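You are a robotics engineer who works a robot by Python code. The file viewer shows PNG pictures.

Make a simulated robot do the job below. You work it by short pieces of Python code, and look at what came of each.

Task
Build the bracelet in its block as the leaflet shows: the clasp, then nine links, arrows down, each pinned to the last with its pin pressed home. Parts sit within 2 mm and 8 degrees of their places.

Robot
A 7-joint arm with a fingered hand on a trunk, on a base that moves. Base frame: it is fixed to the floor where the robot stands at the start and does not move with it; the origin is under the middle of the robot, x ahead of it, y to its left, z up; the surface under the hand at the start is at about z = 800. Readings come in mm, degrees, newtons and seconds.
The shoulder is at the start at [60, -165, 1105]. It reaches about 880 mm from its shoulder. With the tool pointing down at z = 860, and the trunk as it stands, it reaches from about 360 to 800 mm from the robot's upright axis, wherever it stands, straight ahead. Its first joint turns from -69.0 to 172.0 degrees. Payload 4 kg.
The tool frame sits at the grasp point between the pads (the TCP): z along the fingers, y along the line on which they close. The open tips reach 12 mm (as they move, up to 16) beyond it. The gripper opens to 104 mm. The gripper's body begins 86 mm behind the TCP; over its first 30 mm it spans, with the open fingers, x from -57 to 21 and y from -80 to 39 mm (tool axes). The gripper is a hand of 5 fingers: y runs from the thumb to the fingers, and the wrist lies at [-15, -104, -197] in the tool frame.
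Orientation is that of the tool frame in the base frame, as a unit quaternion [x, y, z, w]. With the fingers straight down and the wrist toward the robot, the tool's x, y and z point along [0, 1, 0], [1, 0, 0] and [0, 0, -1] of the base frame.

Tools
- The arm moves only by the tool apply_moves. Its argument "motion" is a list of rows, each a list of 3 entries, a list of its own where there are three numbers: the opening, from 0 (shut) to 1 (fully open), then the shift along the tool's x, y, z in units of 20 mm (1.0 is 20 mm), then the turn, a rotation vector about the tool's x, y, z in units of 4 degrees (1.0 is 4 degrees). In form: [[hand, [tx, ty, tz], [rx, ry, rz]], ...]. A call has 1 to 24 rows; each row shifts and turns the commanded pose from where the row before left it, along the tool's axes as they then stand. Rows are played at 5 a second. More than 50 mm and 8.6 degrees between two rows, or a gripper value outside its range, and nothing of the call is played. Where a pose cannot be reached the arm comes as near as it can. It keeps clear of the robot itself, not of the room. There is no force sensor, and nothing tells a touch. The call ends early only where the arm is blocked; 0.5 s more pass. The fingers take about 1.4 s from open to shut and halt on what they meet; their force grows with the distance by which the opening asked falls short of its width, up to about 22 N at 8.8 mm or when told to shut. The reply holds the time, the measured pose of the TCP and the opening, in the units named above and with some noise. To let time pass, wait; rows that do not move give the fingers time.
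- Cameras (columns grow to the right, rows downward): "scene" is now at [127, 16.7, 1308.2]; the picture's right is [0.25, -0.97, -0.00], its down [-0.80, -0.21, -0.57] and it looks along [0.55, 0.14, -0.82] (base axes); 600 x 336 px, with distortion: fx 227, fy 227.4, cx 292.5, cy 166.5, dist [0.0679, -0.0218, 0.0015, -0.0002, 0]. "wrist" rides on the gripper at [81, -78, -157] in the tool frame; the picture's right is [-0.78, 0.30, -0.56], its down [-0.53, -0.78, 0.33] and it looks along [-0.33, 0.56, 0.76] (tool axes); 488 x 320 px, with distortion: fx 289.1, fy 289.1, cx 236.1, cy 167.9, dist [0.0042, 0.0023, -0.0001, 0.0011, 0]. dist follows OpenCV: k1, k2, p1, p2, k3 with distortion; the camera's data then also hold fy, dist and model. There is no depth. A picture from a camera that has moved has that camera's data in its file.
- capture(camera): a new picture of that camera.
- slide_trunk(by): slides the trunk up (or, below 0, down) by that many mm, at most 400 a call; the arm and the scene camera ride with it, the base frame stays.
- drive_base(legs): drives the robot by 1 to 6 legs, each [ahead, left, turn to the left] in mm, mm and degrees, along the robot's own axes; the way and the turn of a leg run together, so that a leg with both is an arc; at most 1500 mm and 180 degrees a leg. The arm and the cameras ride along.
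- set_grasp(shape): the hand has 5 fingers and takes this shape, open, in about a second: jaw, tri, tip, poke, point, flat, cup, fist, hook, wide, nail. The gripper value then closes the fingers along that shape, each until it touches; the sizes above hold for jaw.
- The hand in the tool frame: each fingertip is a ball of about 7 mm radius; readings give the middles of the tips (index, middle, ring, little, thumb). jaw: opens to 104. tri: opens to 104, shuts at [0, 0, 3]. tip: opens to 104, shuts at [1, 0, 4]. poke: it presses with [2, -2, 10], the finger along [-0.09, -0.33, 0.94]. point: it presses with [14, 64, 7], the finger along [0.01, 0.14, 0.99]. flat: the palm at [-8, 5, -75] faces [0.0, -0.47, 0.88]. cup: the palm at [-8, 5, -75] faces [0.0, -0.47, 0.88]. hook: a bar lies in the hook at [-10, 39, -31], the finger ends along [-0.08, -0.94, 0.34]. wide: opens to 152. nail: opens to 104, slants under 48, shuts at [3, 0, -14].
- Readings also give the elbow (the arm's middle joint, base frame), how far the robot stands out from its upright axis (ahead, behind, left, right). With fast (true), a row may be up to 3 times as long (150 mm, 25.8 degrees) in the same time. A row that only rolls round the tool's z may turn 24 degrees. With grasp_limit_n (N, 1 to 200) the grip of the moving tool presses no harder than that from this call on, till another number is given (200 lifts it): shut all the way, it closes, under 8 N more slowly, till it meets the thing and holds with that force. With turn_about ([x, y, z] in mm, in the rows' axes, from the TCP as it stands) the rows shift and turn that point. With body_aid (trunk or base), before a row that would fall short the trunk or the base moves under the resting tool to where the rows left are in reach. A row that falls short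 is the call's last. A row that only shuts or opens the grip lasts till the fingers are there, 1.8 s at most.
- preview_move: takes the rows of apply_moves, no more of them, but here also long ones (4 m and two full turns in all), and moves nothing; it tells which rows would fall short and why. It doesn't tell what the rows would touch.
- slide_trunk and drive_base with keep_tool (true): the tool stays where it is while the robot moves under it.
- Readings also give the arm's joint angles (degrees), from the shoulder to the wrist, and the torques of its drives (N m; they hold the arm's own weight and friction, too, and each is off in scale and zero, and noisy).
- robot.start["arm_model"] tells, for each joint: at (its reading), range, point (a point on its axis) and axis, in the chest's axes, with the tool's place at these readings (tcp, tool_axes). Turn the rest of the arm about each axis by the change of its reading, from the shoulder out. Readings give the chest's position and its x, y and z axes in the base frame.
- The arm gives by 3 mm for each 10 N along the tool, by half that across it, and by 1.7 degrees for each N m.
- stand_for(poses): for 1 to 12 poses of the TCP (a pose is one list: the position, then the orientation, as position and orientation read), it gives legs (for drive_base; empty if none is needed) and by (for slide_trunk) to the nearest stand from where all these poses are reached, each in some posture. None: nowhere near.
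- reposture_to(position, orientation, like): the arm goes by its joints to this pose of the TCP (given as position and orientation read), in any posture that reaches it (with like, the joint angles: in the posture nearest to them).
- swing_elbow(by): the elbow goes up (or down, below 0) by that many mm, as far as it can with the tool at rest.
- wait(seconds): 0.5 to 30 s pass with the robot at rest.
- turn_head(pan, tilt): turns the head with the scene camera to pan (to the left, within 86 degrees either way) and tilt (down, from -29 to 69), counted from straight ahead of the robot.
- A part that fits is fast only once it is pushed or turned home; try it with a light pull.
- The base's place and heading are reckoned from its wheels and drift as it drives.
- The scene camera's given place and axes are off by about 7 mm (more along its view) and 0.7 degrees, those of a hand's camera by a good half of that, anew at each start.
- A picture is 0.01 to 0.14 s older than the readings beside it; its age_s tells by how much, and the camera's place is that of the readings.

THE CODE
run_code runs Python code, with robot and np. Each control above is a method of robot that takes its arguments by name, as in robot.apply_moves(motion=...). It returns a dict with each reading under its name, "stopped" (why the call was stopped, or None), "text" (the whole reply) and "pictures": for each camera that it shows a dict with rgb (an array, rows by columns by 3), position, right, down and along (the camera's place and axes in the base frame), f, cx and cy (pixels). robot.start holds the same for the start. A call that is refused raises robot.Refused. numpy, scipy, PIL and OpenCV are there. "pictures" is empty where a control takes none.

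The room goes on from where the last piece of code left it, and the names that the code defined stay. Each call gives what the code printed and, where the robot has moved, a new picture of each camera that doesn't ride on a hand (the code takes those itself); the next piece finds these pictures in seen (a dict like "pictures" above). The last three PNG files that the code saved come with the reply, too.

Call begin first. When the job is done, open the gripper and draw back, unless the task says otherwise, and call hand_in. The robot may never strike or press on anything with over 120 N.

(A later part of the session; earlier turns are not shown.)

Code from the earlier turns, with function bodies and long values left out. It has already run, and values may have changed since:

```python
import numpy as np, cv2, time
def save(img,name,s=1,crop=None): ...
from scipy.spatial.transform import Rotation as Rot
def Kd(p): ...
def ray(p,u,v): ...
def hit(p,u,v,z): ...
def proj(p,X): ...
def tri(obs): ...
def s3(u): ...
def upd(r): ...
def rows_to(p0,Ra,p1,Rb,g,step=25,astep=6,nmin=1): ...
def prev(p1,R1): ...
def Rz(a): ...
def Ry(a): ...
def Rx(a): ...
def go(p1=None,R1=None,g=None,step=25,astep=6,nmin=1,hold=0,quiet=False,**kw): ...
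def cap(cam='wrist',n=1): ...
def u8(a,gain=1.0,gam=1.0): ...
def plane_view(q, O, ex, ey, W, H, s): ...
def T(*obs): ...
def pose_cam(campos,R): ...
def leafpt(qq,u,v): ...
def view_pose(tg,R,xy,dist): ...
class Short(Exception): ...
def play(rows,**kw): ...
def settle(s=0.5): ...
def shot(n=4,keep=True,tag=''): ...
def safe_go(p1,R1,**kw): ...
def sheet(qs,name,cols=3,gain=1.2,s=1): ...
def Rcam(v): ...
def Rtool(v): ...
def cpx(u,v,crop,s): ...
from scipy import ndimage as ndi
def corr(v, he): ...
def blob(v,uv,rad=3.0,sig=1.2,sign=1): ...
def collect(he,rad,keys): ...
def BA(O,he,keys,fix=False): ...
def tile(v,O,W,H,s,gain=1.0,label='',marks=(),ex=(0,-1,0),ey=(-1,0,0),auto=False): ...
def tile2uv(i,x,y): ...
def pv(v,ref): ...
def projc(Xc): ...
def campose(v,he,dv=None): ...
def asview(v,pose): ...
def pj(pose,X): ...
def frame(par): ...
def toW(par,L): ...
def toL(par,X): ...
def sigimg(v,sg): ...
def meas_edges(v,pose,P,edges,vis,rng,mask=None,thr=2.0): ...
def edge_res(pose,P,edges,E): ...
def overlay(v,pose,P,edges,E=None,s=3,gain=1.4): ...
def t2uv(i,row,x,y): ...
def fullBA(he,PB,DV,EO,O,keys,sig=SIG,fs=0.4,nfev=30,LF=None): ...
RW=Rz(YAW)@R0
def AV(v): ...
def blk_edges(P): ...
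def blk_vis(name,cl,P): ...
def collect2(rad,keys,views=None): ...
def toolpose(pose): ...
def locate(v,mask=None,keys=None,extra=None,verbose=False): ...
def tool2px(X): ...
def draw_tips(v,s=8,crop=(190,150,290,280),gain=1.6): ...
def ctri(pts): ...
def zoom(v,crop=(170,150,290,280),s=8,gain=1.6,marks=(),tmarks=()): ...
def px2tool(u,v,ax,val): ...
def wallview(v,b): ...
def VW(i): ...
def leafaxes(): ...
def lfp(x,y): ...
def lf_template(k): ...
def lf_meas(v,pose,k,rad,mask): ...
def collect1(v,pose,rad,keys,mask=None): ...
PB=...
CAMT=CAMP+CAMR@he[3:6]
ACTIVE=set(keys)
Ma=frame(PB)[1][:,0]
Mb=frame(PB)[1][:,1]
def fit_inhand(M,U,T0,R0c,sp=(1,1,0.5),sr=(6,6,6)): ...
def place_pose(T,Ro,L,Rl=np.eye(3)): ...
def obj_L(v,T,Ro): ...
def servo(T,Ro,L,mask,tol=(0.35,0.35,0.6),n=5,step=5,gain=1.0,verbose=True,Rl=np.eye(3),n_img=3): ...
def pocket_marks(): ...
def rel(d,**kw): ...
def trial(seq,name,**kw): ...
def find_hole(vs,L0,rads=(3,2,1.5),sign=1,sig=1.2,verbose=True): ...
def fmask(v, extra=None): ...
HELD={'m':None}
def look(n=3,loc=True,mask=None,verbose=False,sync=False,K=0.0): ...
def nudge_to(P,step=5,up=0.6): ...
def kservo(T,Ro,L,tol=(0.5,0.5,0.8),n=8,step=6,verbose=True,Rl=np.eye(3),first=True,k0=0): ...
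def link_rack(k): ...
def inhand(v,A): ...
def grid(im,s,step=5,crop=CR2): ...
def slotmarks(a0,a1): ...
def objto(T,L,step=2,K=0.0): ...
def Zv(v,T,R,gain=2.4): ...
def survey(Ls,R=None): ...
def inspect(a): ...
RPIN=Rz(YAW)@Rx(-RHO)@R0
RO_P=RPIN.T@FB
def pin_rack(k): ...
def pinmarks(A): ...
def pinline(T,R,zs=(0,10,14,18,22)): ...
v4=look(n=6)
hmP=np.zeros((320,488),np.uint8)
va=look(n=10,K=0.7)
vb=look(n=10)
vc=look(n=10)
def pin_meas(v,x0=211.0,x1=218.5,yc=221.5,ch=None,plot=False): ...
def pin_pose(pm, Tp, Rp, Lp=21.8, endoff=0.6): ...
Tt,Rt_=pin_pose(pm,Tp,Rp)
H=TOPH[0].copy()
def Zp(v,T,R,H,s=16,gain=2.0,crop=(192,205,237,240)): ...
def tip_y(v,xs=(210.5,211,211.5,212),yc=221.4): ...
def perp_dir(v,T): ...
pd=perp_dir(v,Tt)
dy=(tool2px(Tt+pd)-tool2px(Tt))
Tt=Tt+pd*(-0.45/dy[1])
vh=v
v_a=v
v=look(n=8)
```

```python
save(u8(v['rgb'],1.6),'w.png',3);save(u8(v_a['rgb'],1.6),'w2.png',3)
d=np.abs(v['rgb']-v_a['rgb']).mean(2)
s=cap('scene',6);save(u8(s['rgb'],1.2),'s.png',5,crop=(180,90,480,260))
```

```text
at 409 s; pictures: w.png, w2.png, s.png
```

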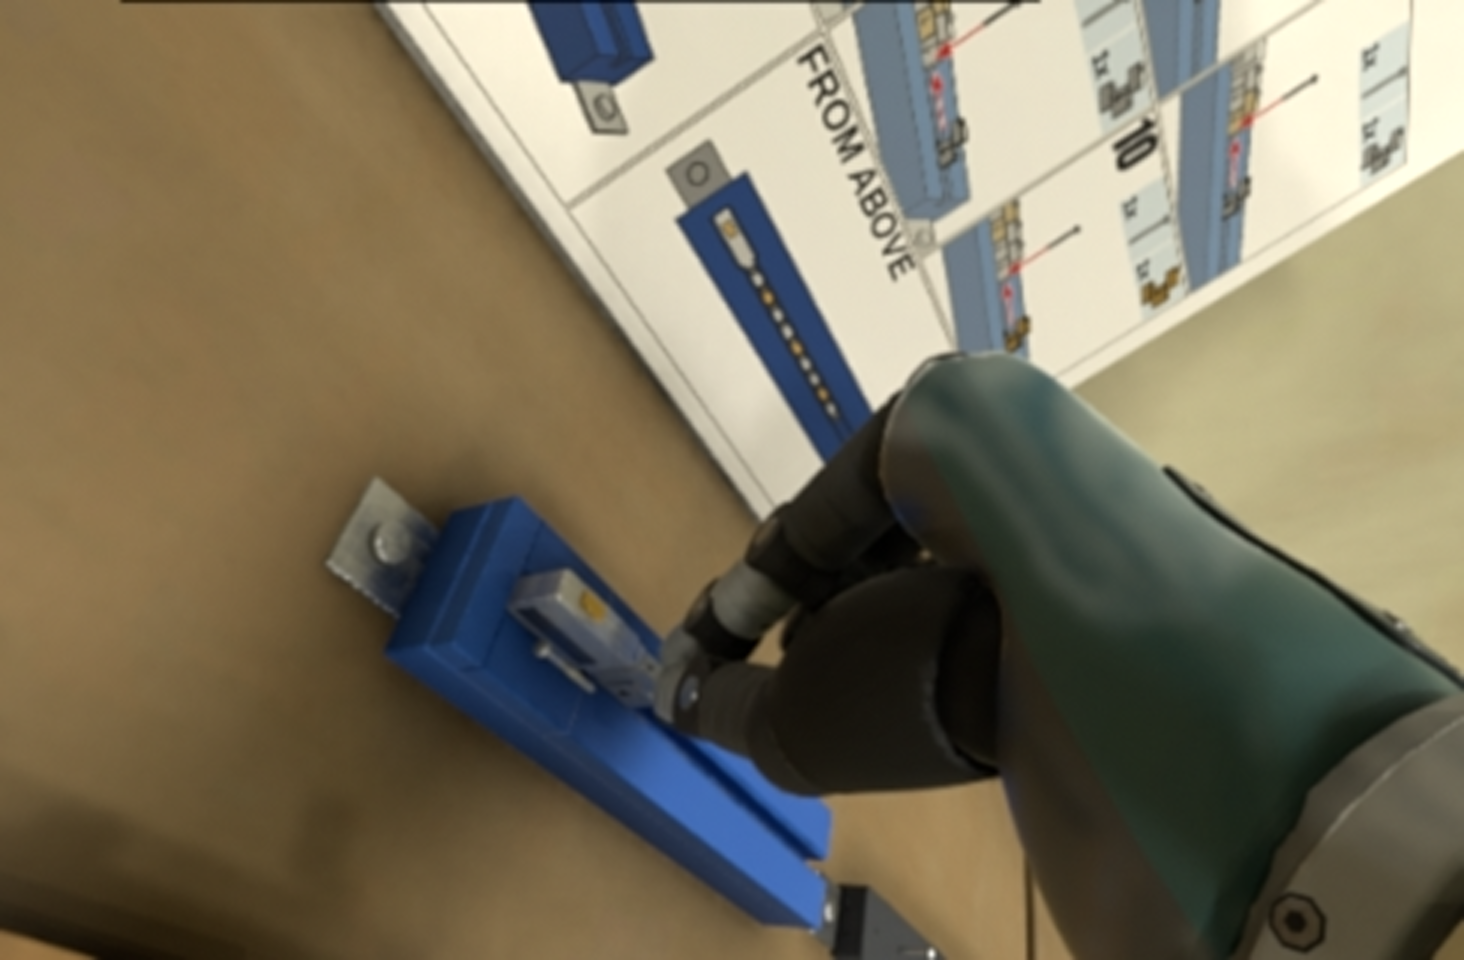

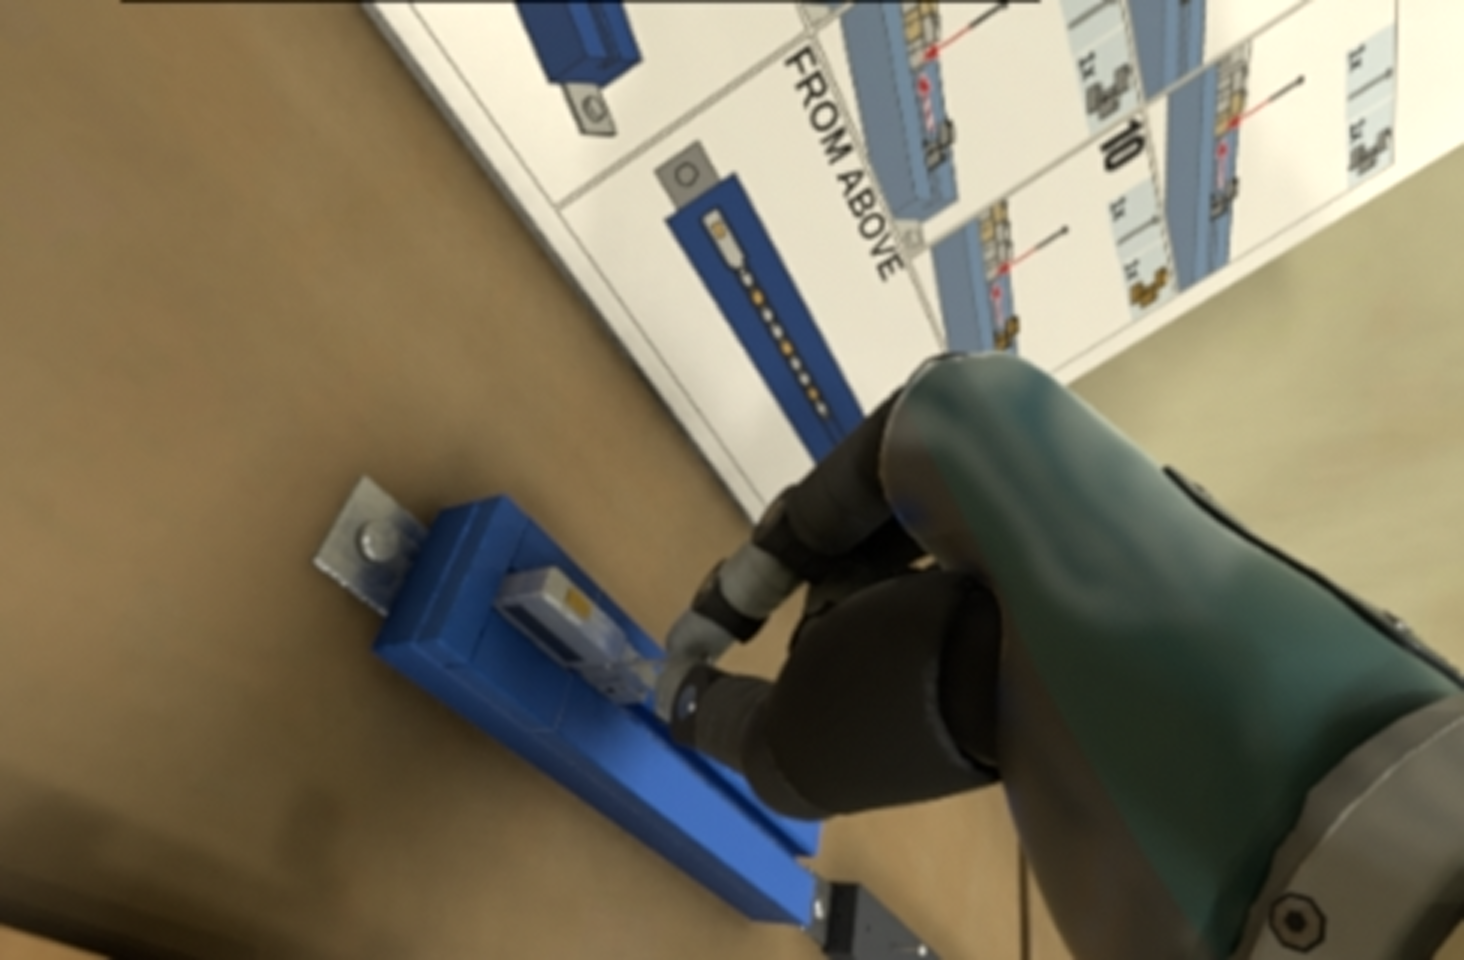

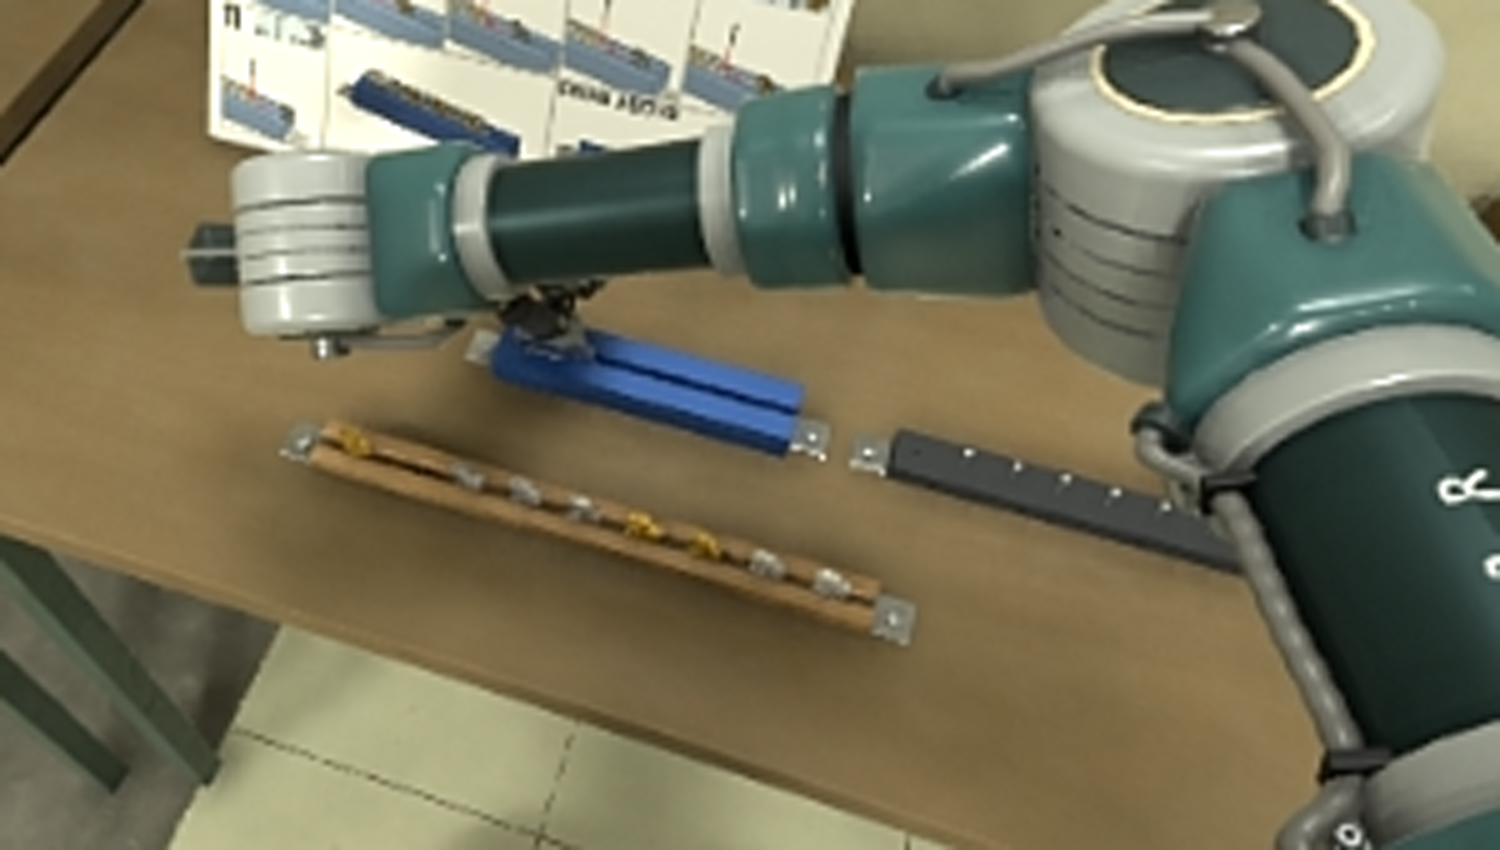

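```python
v_b=v
go(g=0.12,hold=1,quiet=True);HELD['m']=None
rel([0,0,25],step=6)
go(toW(PB,[106,-30,45]),RW,quiet=True)
SV=inspect(36)
ht=find_hole(SV,[36.2,0,13.9]);hg=find_hole(SV,[48.2,0,7.75])
sheet([tile(asview(v,v['pose']),toW(PB,[26,-4,1.5]),60,36,12,ex=Ma,ey=-Mb,auto=True) for v in SV],'w.png',cols=2)
def sharp(v,amt=1.5,sg=1.0):
    o=dict(v);a=v['rgb'].astype(np.float32);o['rgb']=np.clip(a+amt*(a-cv2.GaussianBlur(a,(0,0),sg)),0,255);return o
sheet([zoom(sharp(x),crop=(200,208,245,238),s=16,gain=3.2) for x in (vh,v_a,v_b)],'w2.png',cols=2)
```

```text
hole [36.04 -0.33 14.08] [0.0, 0.06, 0.14, 0.07]
hole [47.98 -0.35  7.56] [0.03, 0.16, 0.11, 0.05]
at 420 s; pictures: scene, w.png, w2.png
```

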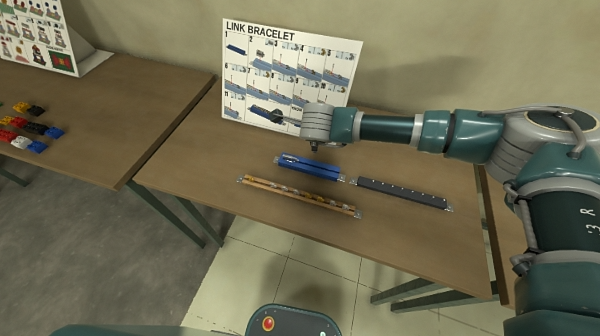

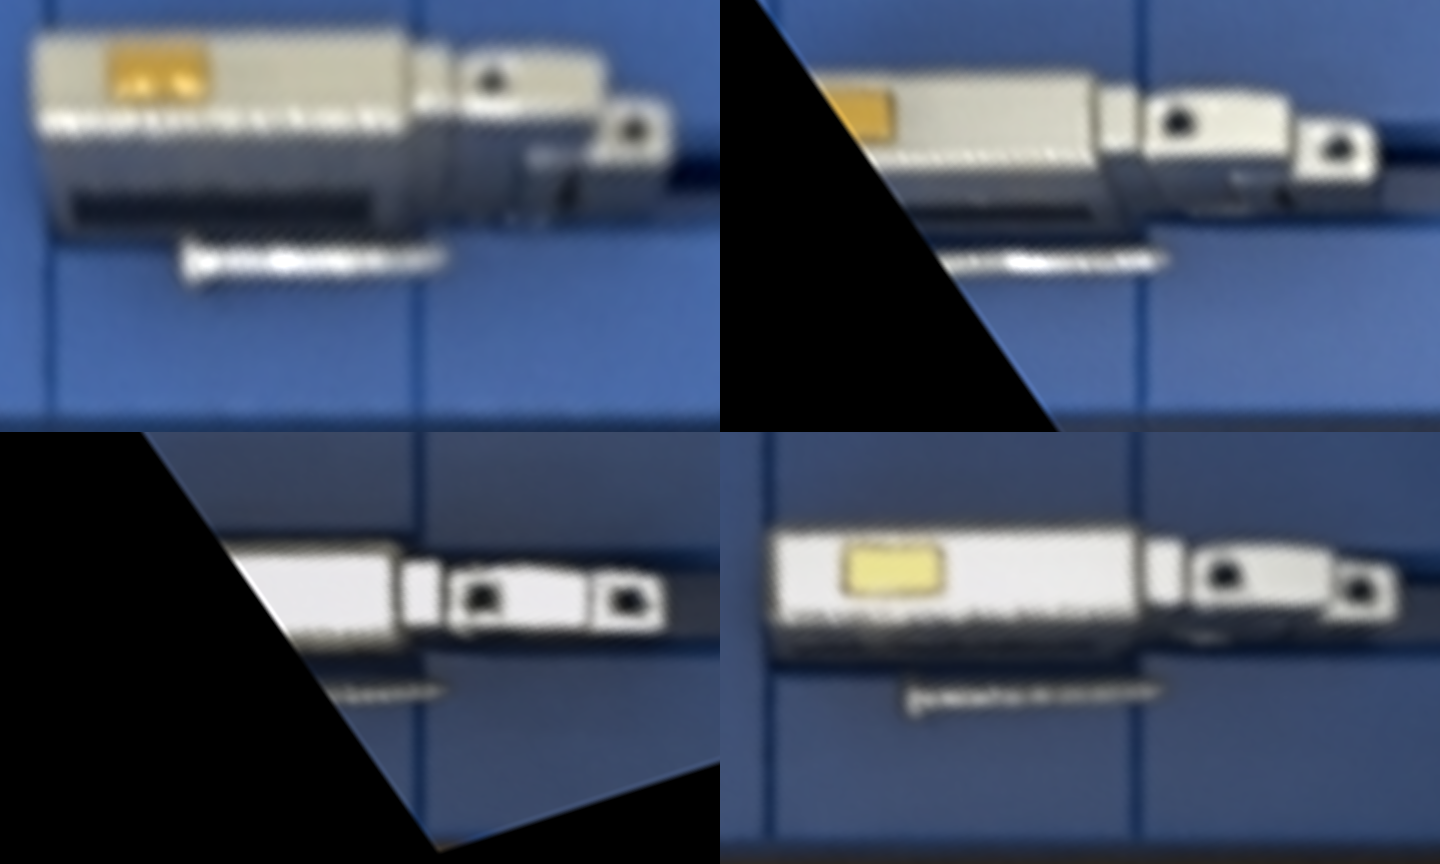

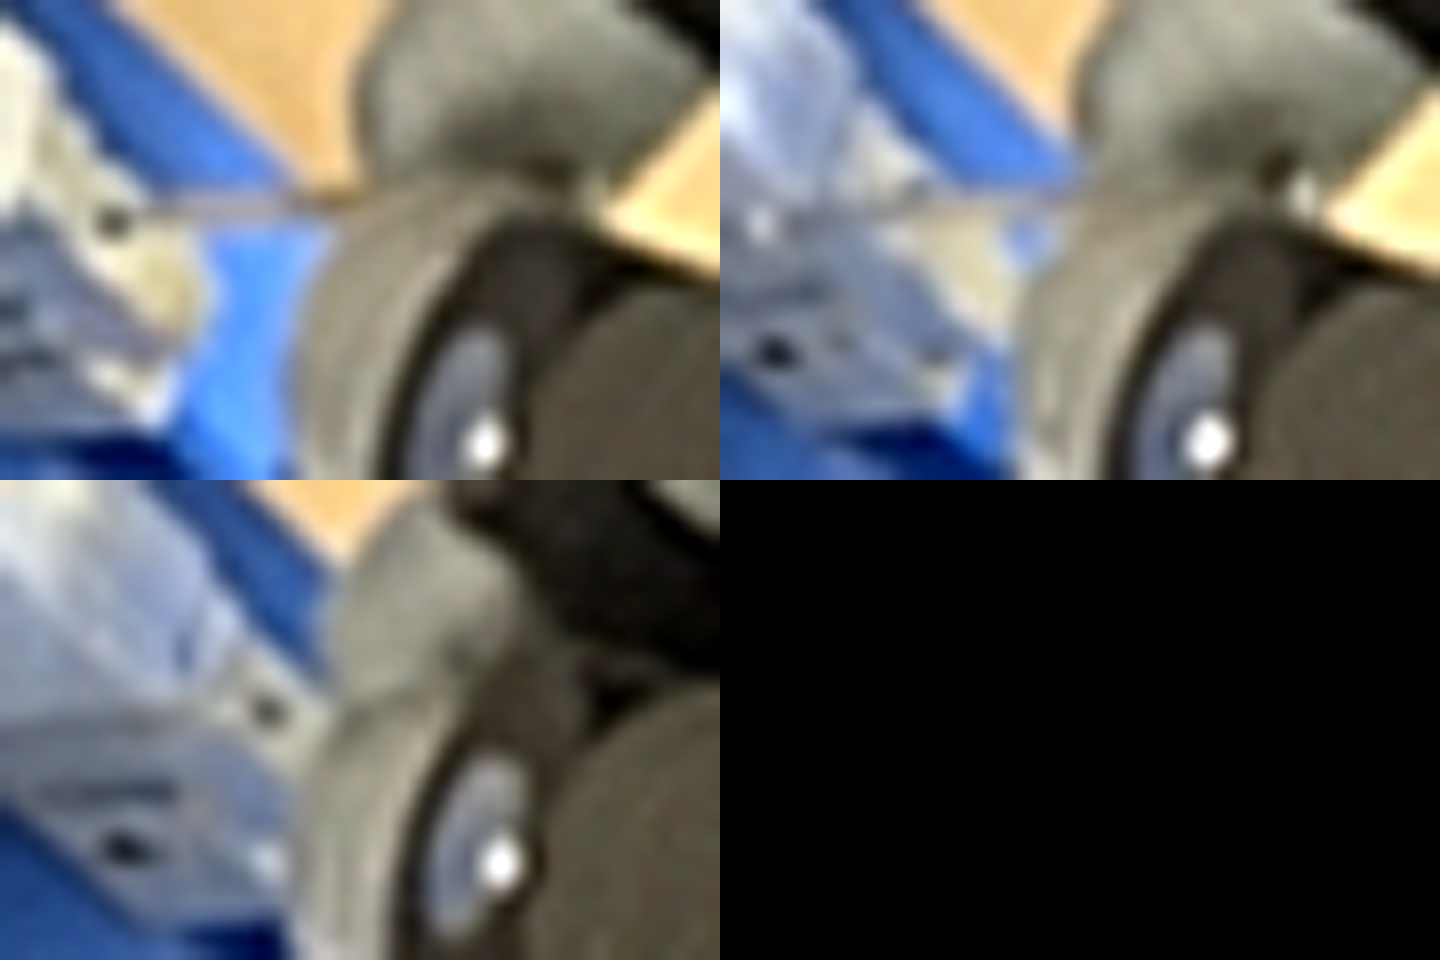

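```python
def linkview(x,H,s=14,amt=1.0,gain=3.2,half=(22,16),marks=True,T=None):
    u=pj(x['pose'],toW(PB,H));a=sharp(x,amt)['rgb']
    M=np.array([[1/s,0,u[0]-half[0]*0.6],[0,1/s,u[1]-half[1]]])
    im=u8(cv2.warpAffine(a,M,(2*half[0]*s,2*half[1]*s),flags=cv2.INTER_LANCZOS4|cv2.WARP_INVERSE_MAP),gain).copy()
    def dot(p,c): cv2.circle(im,(int(((p[0]-M[0,2])*s)*16),int(((p[1]-M[1,2])*s)*16)),24,c,-1,cv2.LINE_AA,4)
    if marks:
        for m in [(0,0,0),(-2.8,-2.3,0),(-2.8,2.3,0),(8.8,-2.3,0),(8.8,2.3,0)]: dot(pj(x['pose'],toW(PB,H+m)),(255,0,0))
        if T is not None: dot(tool2px(T),(0,255,0))
    return im
sheet([linkview(x,H,s=18,half=(14,11),T=Tt,gain=2.8) for x in (vh,v_a,v_b)]+[linkview(x,H,s=18,half=(14,11),marks=False,amt=2.5,gain=2.8) for x in (vh,v_a,v_b)],'w.png',cols=3)
for x in (vh,v_a,v_b): print(x['L'].round(2),x['dv'].round(2),x['tq'],x['w'])
```

```text
[35.31 -1.58 38.44] [-0.02 -0.05  0.05  0.04  0.26  0.98] [20.47, -0.88, 7.3, 0.29, -0.69, 0.49, 0.31] 0.2
[35.72 -1.55 33.35] [ 0.   -0.03  0.03 -0.17  0.72  0.33] [19.56, -0.7, 7.18, 0.33, -0.53, 0.3, 0.3] 0.2
[35.03 -0.98 29.92] [ 0.05 -0.01  0.04  0.33  1.22 -0.54] [20.13, -0.78, 7.45, 0.4, -0.64, 0.43, 0.29] 0.2
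at 420 s; pictures: w.png
```

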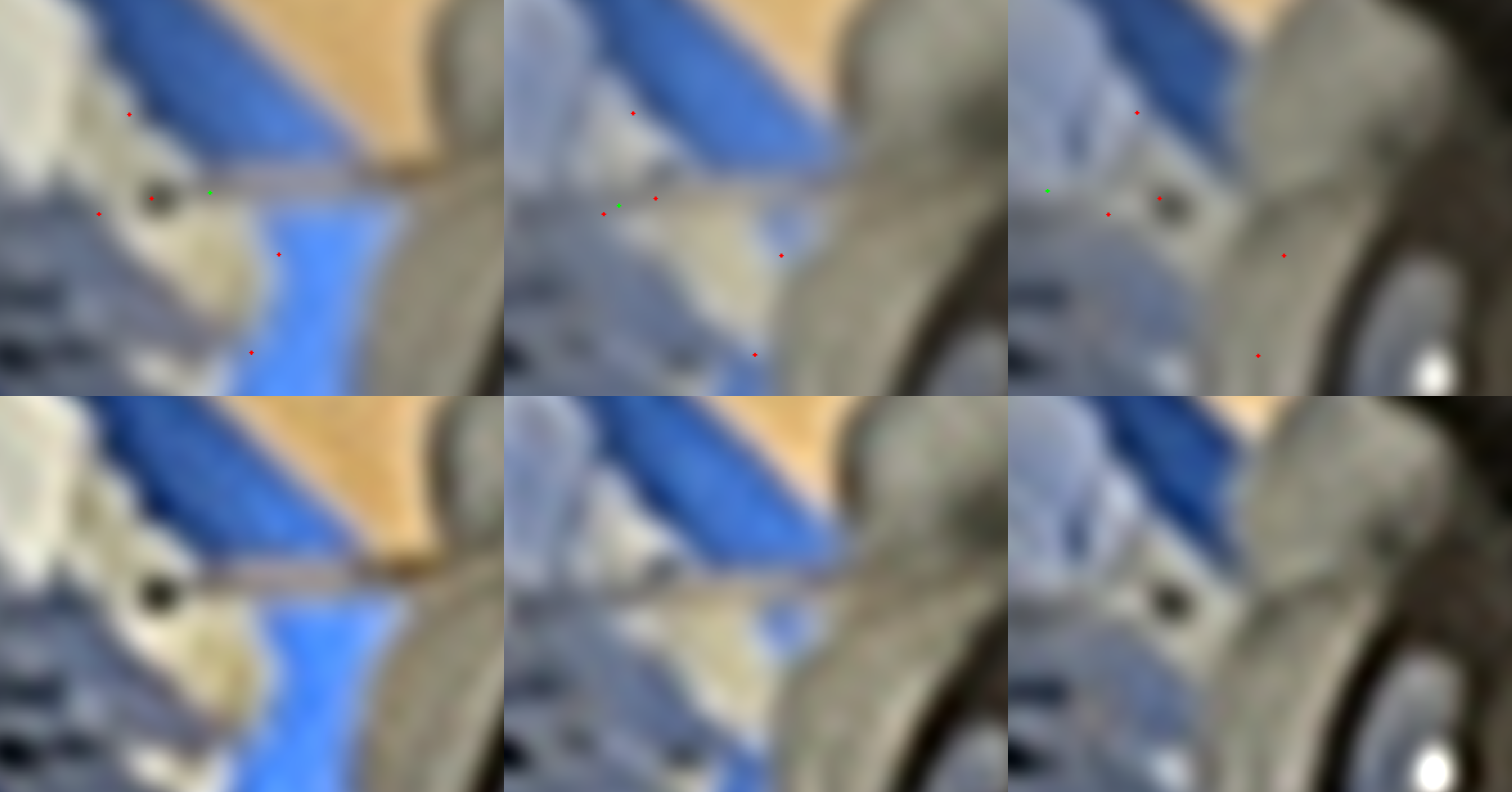

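```python
def ecc_patch(a,b,box,mask=None):
    x0,y0,x1,y1=box;m=4
    A=a['rgb'][y0:y1,x0:x1].astype(np.float32).mean(2);B=b['rgb'][y0-m:y1+m,x0-m:x1+m].astype(np.float32).mean(2)
    Wm=np.array([[1,0,m],[0,1,m]],np.float32)
    try: cc,Wm=cv2.findTransformECC(A,B,Wm,cv2.MOTION_TRANSLATION,(3,50,1e-5),None,1)
    except cv2.error: return np.array([np.nan,np.nan])
    return Wm[:,2]-m
IDX=(233,197,252,210);THB=(224,227,240,246)
for nm,x in dict(v4=v4,va=va,vb=vb,vc=vc,vh=vh,v_a=v_a).items(): print(nm,ecc_patch(va,x,IDX).round(2),ecc_patch(va,x,THB).round(2))
go(toW(PB,[200,0,50]),RPIN,g=0.10,quiet=True)
BALLP=np.array([0.6,0.6,3.8])
k=1;A=pin_rack(k);ACTIVE.discard(('pin',k))
v=kservo(BALLP,RO_P,A+[0,0,12],tol=(0.8,0.8,1.5),n=3)
v=kservo(BALLP,RO_P,A+[0,0,-5],tol=(0.3,0.45,0.6),k0=1,n=15)
v0=look(n=8);Tp,Rp=inhand(v0,A)
go(g=0.0,hold=2,grasp_limit_n=2,quiet=True);seq=[look(n=6)]
for i in range(3): robot.wait(seconds=4);seq.append(look(n=6))
for x in seq: print(x['tips'][[0,4]].ravel(),x['w'],ecc_patch(va,x,IDX).round(2),ecc_patch(va,x,THB).round(2))
CQ=(203,198,253,243)
sheet([zoom(sharp(x,1),crop=CQ,s=10,gain=2.8,tmarks=pinline(Tp,Rp,(0,14.6,22))) for x in [v0]+seq],'w.png',cols=3)
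```

```text
v4 [0.27 0.38] [-0.1   0.19]
va [0. 0.] [0. 0.]
vb [0.03 0.02] [-0.02 -0.01]
vc [0.14 0.1 ] [0.01 0.01]
vh [-0.39 -0.48] [-0.18 -0.12]
v_a [-0.44 -0.5 ] [ 0.24 -0.29]
 servo [[1.36, -0.82, 0.19], [0.12, -0.39, 0.61]] rot [0.1 0.  0. ] sd [0.08 0.08 0.13]
 servo [[0.15, -1.17, 0.21], [0.25, -1.13, 0.2], [-0.01, -0.38, 0.75], [-0.29, 0.28, 0.27]] rot [0.1 0.  0. ] sd [0.08 0.08 0.12]
[ 1.   8.2  2.5  0.  -5.8  2.3] 2.5 [nan nan] [ 0.49 -2.43]
[ 1.   8.2  2.5  0.  -5.8  2.3] 2.8 [nan nan] [ 0.49 -2.42]
[ 1.   8.2  2.5  0.  -5.8  2.3] 2.8 [nan nan] [ 0.47 -2.42]
[ 1.   8.2  2.5  0.  -5.8  2.3] 2.8 [nan nan] [ 0.5  -2.42]
at 447 s; pictures: scene, w.png
```

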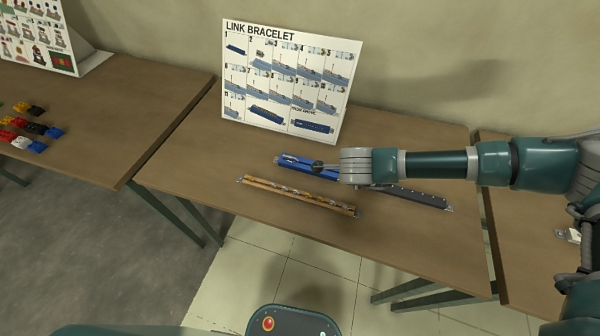

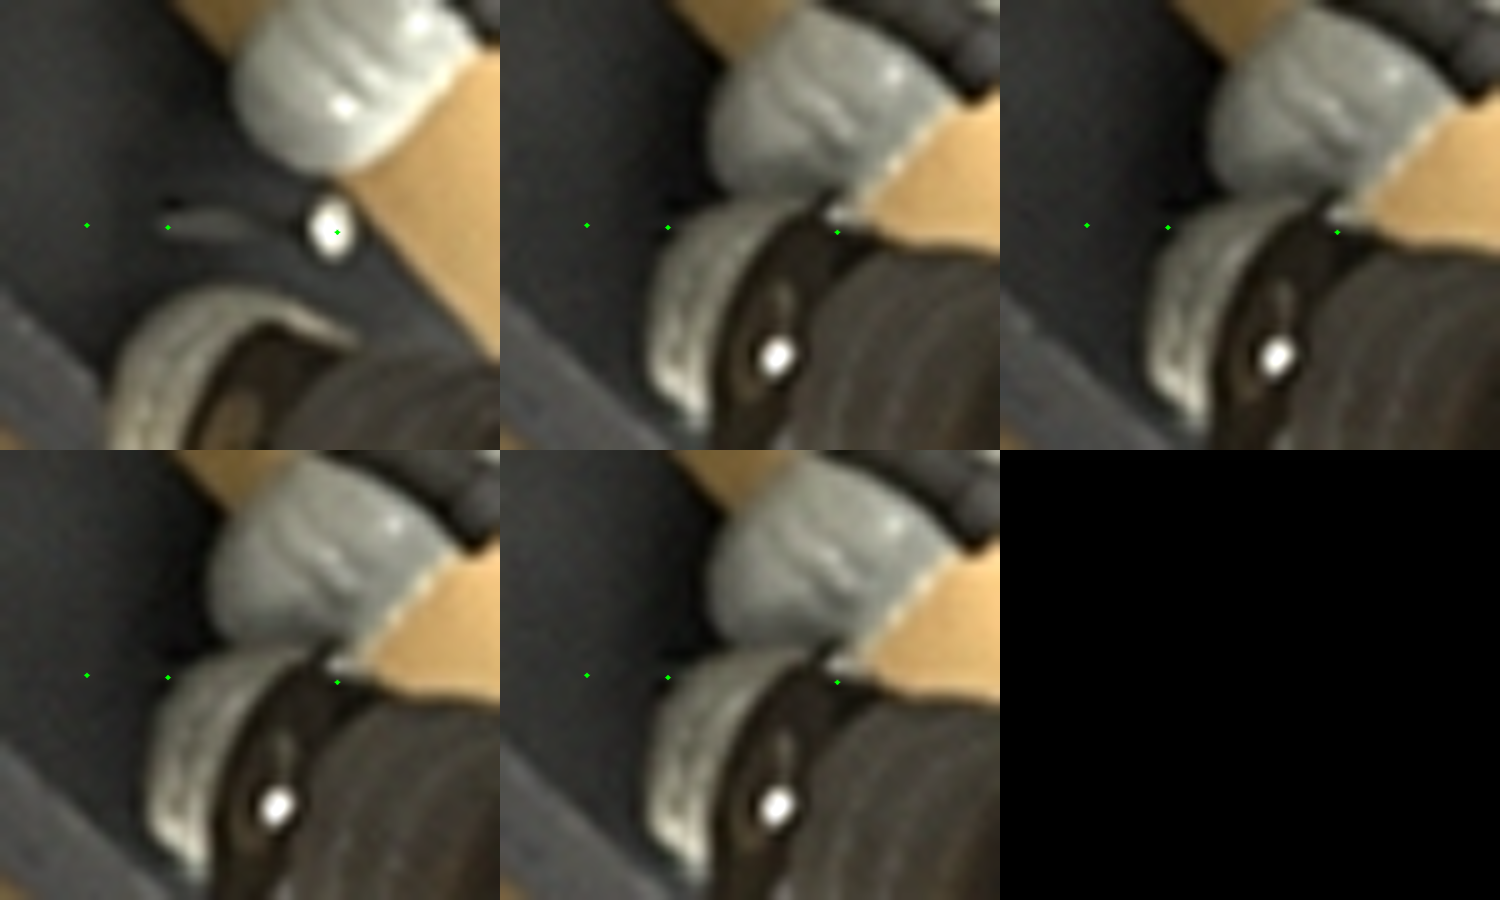

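```python
HELD['m']=hmP
s0=seq[-1];seq=[]
for dz in (3,2.5,3.5):
    rel([0,0,dz],step=1.5);seq.append(look(n=6))
for i in range(3): robot.wait(seconds=5);seq.append(look(n=6))
for x in seq: print((x['L']-v0['L']).round(2),x['tips'][[0,4]].ravel(),x['w'],ecc_patch(s0,x,(235,194,254,207)).round(2),ecc_patch(s0,x,THB).round(2))
sheet([zoom(sharp(x,1),crop=CQ,s=10,gain=3.2,tmarks=pinline(Tp,Rp,(0,14.6,22))) for x in seq],'w.png',cols=3)
```

```text
[-0.14  0.39  2.22] [ 1.   8.2  2.5  0.  -5.8  2.3] 2.8 [ 0.01 -0.02] [0.02 0.03]
[0.19 0.04 4.41] [ 1.   8.2  2.5  0.  -5.8  2.3] 2.8 [-0.17 -0.25] [ 0.04 -0.09]
[-0.    0.35  7.52] [ 1.   8.2  2.5  0.  -5.8  2.3] 2.8 [-0.16 -0.22] [ 0.1 -0.1]
[-0.04  0.33  7.46] [ 1.   8.2  2.5  0.  -5.8  2.3] 2.8 [-0.14 -0.22] [ 0.12 -0.07]
[-0.06  0.31  7.48] [ 1.   8.2  2.5  0.  -5.8  2.3] 2.8 [-0.16 -0.24] [ 0.11 -0.07]
[-0.05  0.35  7.44] [ 1.   8.2  2.5  0.  -5.8  2.3] 2.8 [-0.14 -0.21] [ 0.12 -0.08]
at 467 s; pictures: scene, w.png
```

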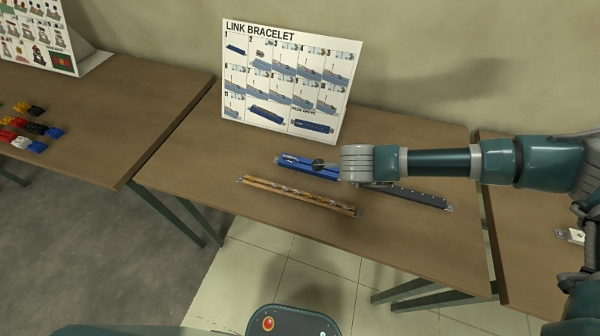

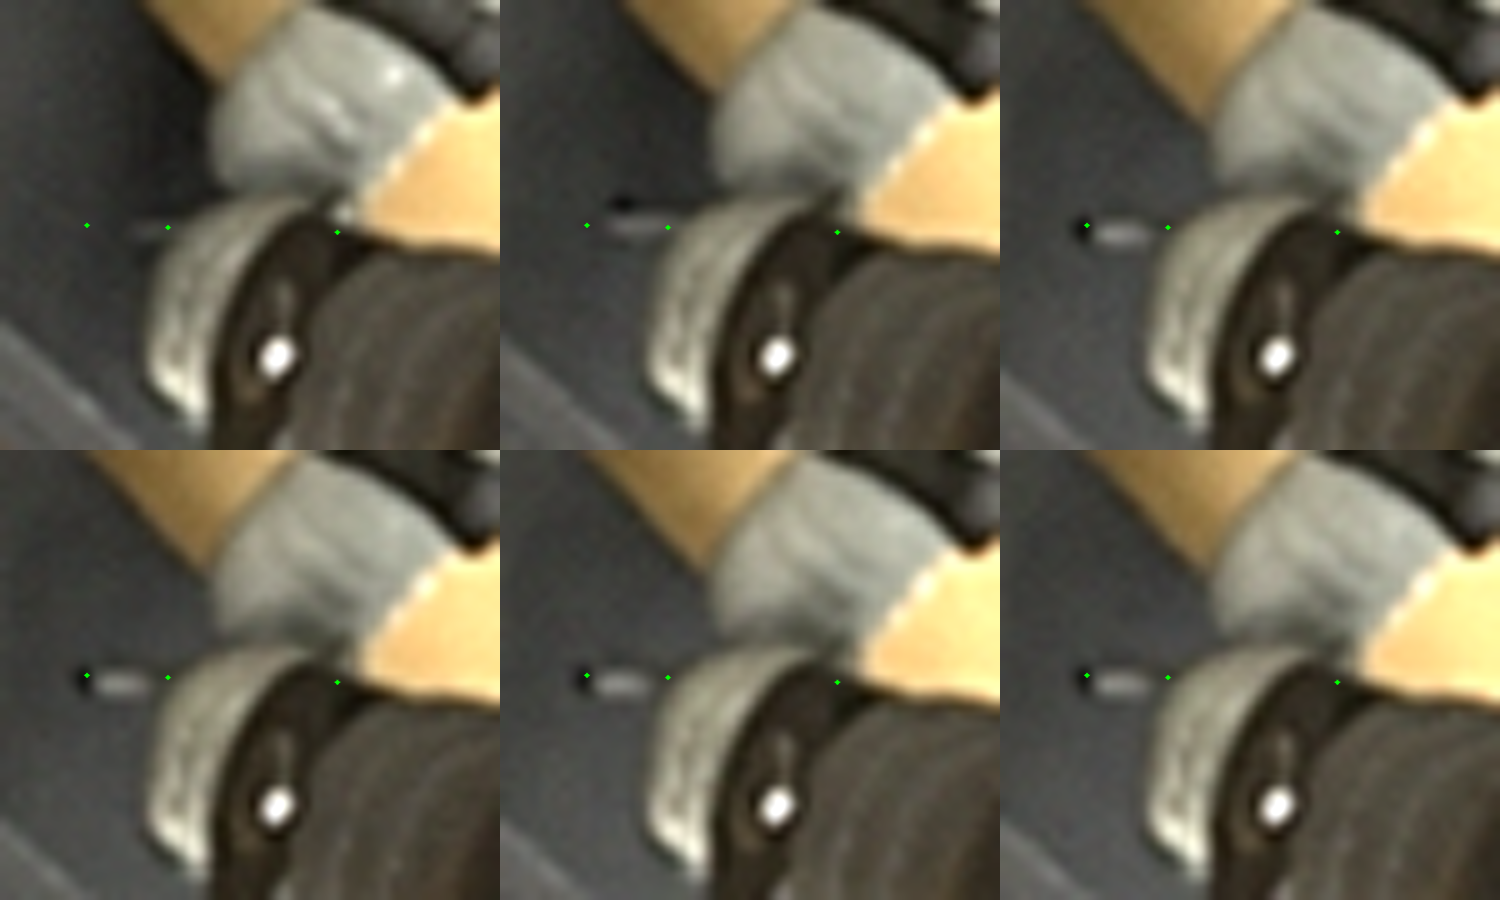

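```python
vm=seq[-1]
rel([0,0,3],step=1.5);vm2=look(n=8)
Ttip=Tp+Rp@np.array([0,0,-22.])
rel([0,0,20],step=8)
P_,R_=place_pose(Ttip,Rp,[130,-10,25]);go(P_,R_,step=20,quiet=True)
P_,R_=place_pose(Ttip,Rp,[110,-17,7]);go(P_,R_,step=10,quiet=True);va=look(n=10,K=0.7)
rel([3,20,0],step=8);vc=look(n=10)
CT=(203,205,248,235)
sheet([zoom(sharp(x,1),crop=CT,s=16,gain=2.8,tmarks=pinline(Tp,Rp,(0,22)),marks=[toW(PB,[A[0],A[1],-8.1])]) for x in (vm,vm2,va,vc)],'w.png',cols=2)
for x in (va,vc): print(pin_meas(x,213.5,217.5,221.5).round(3),ecc_patch(s0,x,(235,194,254,207)).round(2),ecc_patch(s0,x,THB).round(2))
print(tool2px(pinline(Tp,Rp,(0,18,22))))
```

```text
[212.4   220.944  -0.103  18.365] [ 0.05 -0.28] [ 0.15 -0.09]
[212.2   220.618  -0.078  12.881] [-0.36 -0.26] [-0.06  0.21]
[[236.19416117 220.68022855]
 [215.49223969 220.10338578]
 [211.15272087 219.98272066]]
at 474 s; pictures: scene, w.png
```

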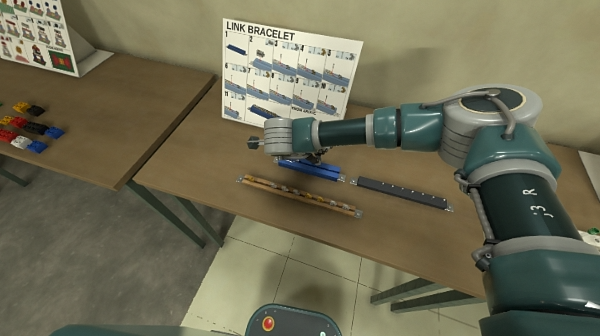

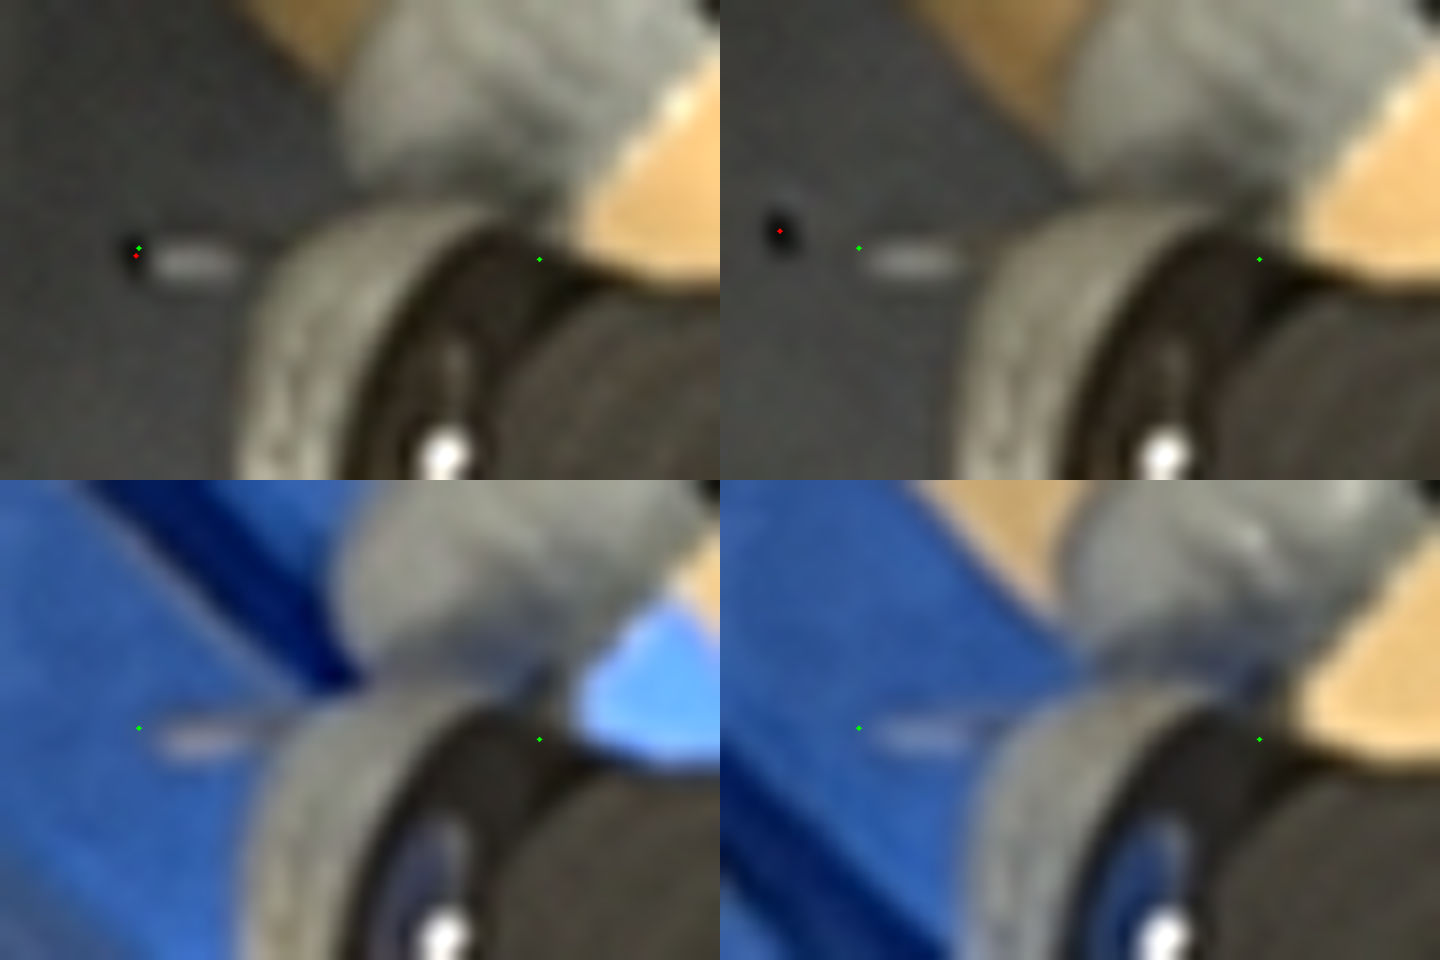

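```python
Tt=Tp+Rp@np.array([0,-0.65,-21.2]);Rt_=Rp@Rot.from_rotvec(np.radians([-6,0,0])).as_matrix()
TL=np.array([110,-13,0.])
v=kservo(Tt,Rt_,TL+[0,0,4],tol=(1,1,0.8),n=3);ref=look(n=8);seq=[ref]
IDX2=(235,194,254,207);HB=(234,213,244,223)
def report(x,ref): print((obj_L(x,Tt,Rt_)[0]-TL).round(2),'tip',pin_meas(x,213.5,217.5,221.0).round(2),'idx',ecc_patch(ref,x,IDX2).round(2),'thb',ecc_patch(ref,x,THB).round(2),'head',ecc_patch(ref,x,HB).round(2))
report(ref,ref)
for z in (2.0,1.2,0.6,0.1):
    x=objto(Tt,TL+[0,0,z],K=0.25);x=look(n=6);seq.append(x);report(x,ref)
    if obj_L(x,Tt,Rt_)[0][2]<-0.3: break
sheet([zoom(sharp(x,1),crop=CT,s=11,gain=2.8,tmarks=[Tt]) for x in seq],'w.png',cols=3)
```

```text
servo [[-0.71, -0.08, -0.27]] rot [ 0.2  0.  -0.1] sd [0.04 0.05 0.09]
[-0.73 -0.01  3.78] tip [212.7  221.09  -0.24  11.97] idx [0. 0.] thb [0. 0.] head [0. 0.]
[-0.64 -0.43  1.63] tip [213.1  220.61  -0.05  10.4 ] idx [ 0.02 -0.02] thb [-0.04  0.08] head [-0.01 -0.03]
[-0.9   0.43  0.05] tip [213.2  220.7   -0.13   8.93] idx [0.03 0.01] thb [-0.03  0.25] head [-0.24 -0.06]
[-0.84  0.02 -0.38] tip [213.3  220.25  -0.09   6.53] idx [0.02 0.02] thb [0.14 0.26] head [-0.46 -0.02]
at 481 s; pictures: scene, w.png
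```

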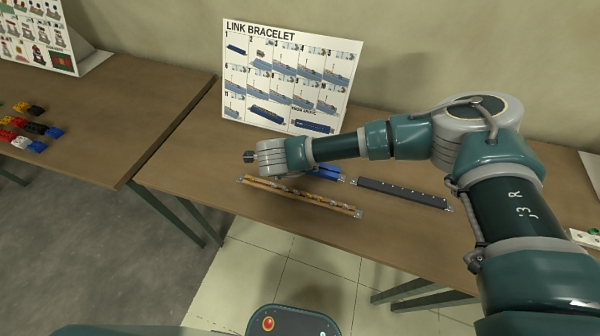

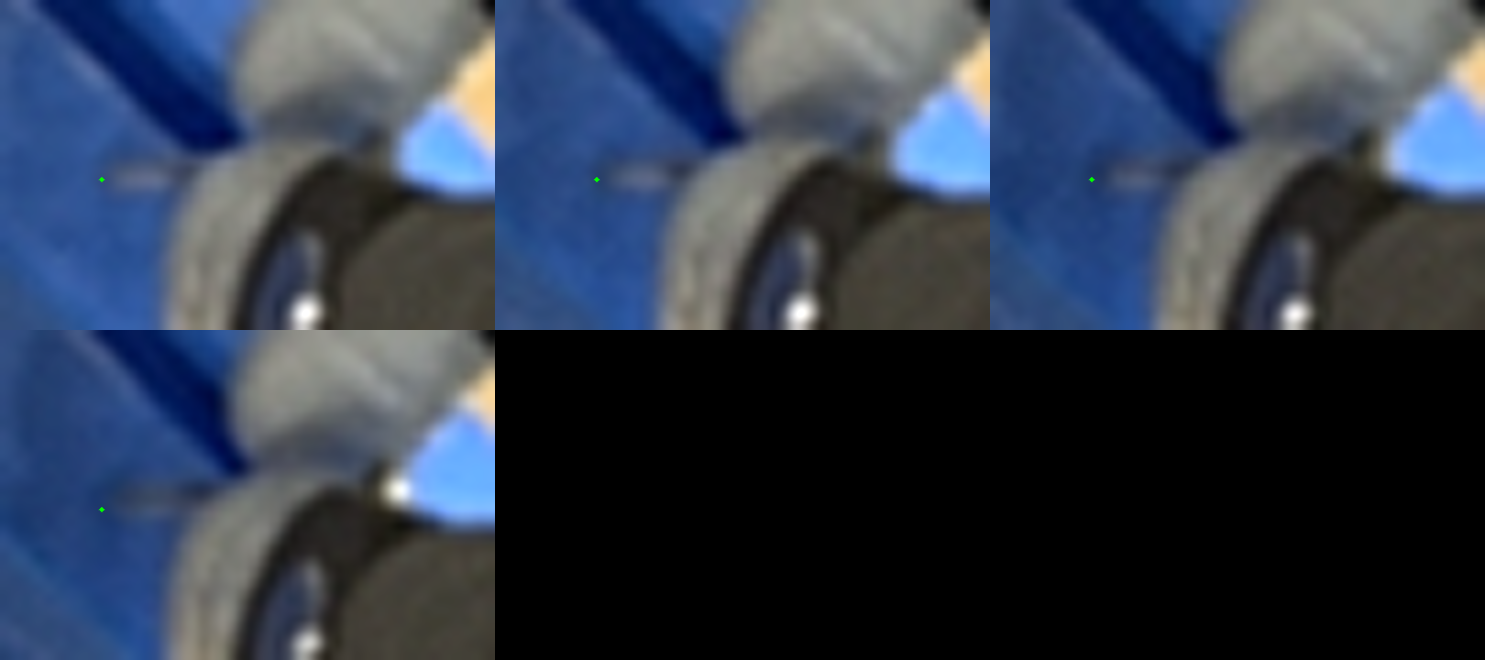

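```python
x=objto(Tt,TL+[0,0,4]);x=look(n=10);report(x,ref);x2=objto(Tt,TL+[0,-4,7]);x2=look(n=10);report(x2,ref)
sheet([zoom(sharp(a,1),crop=CT,s=16,gain=2.8,tmarks=[Tt]) for a in (ref,seq[-1],x,x2)],'w.png',cols=2)
for a in (ref,seq[1],seq[2],seq[3],x,x2):
    im=a['rgb'].astype(float);print(np.round(ndi.map_coordinates(im[...,2],[np.full(9,218.5),np.arange(236,245)],order=1)),np.round(ndi.map_coordinates(im[...,2],[np.full(10,220.6),np.arange(208,218)],order=1)),np.round(ndi.map_coordinates(im[...,0],[np.full(10,220.6),np.arange(208,218)],order=1)))
```

```text
[-0.61 -0.18  3.89] tip [212.8  221.    -0.21   9.78] idx [-0.01 -0.01] thb [0.16 0.07] head [-0.34  0.02]
[-0.36 -4.07  7.29] tip [212.2  220.94  -0.04  17.28] idx [-0.03 -0.04] thb [0.17 0.11] head [-0.3   0.03]
[ 25.  29.  42.  66.  90. 102. 107. 108. 106.] [52. 52. 52. 50. 47. 46. 47. 48. 48. 46.] [16. 17. 18. 18. 19. 23. 26. 29. 30. 29.]
[ 24.  29.  42.  67.  89. 102. 106. 108. 109.] [46. 47. 47. 45. 41. 41. 43. 45. 46. 44.] [15. 15. 15. 16. 15. 18. 22. 26. 27. 27.]
[ 20.  26.  41.  65.  84.  96. 102. 104. 105.] [42. 42. 42. 40. 38. 37. 39. 41. 42. 40.] [12. 12. 13. 12. 12. 15. 20. 23. 24. 23.]
[ 22.  28.  51.  72.  81.  92. 102. 105. 106.] [41. 42. 42. 40. 39. 38. 37. 38. 39. 39.] [12. 13. 12. 11. 12. 14. 17. 19. 21. 22.]
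[ 22.  30.  45.  69.  88.  99. 104. 106. 105.] [50. 51. 51. 50. 47. 45. 45. 46. 46. 45.] [15. 17. 17. 18. 19. 21. 24. 26. 28. 28.]
[ 23.  29.  44.  69.  88.  99. 105. 107. 107.] [55. 55. 55. 53. 51. 50. 49. 49. 49. 48.] [18. 19. 19. 21. 25. 30. 34. 35. 36. 35.]
at 485 s; pictures: scene, w.png
```

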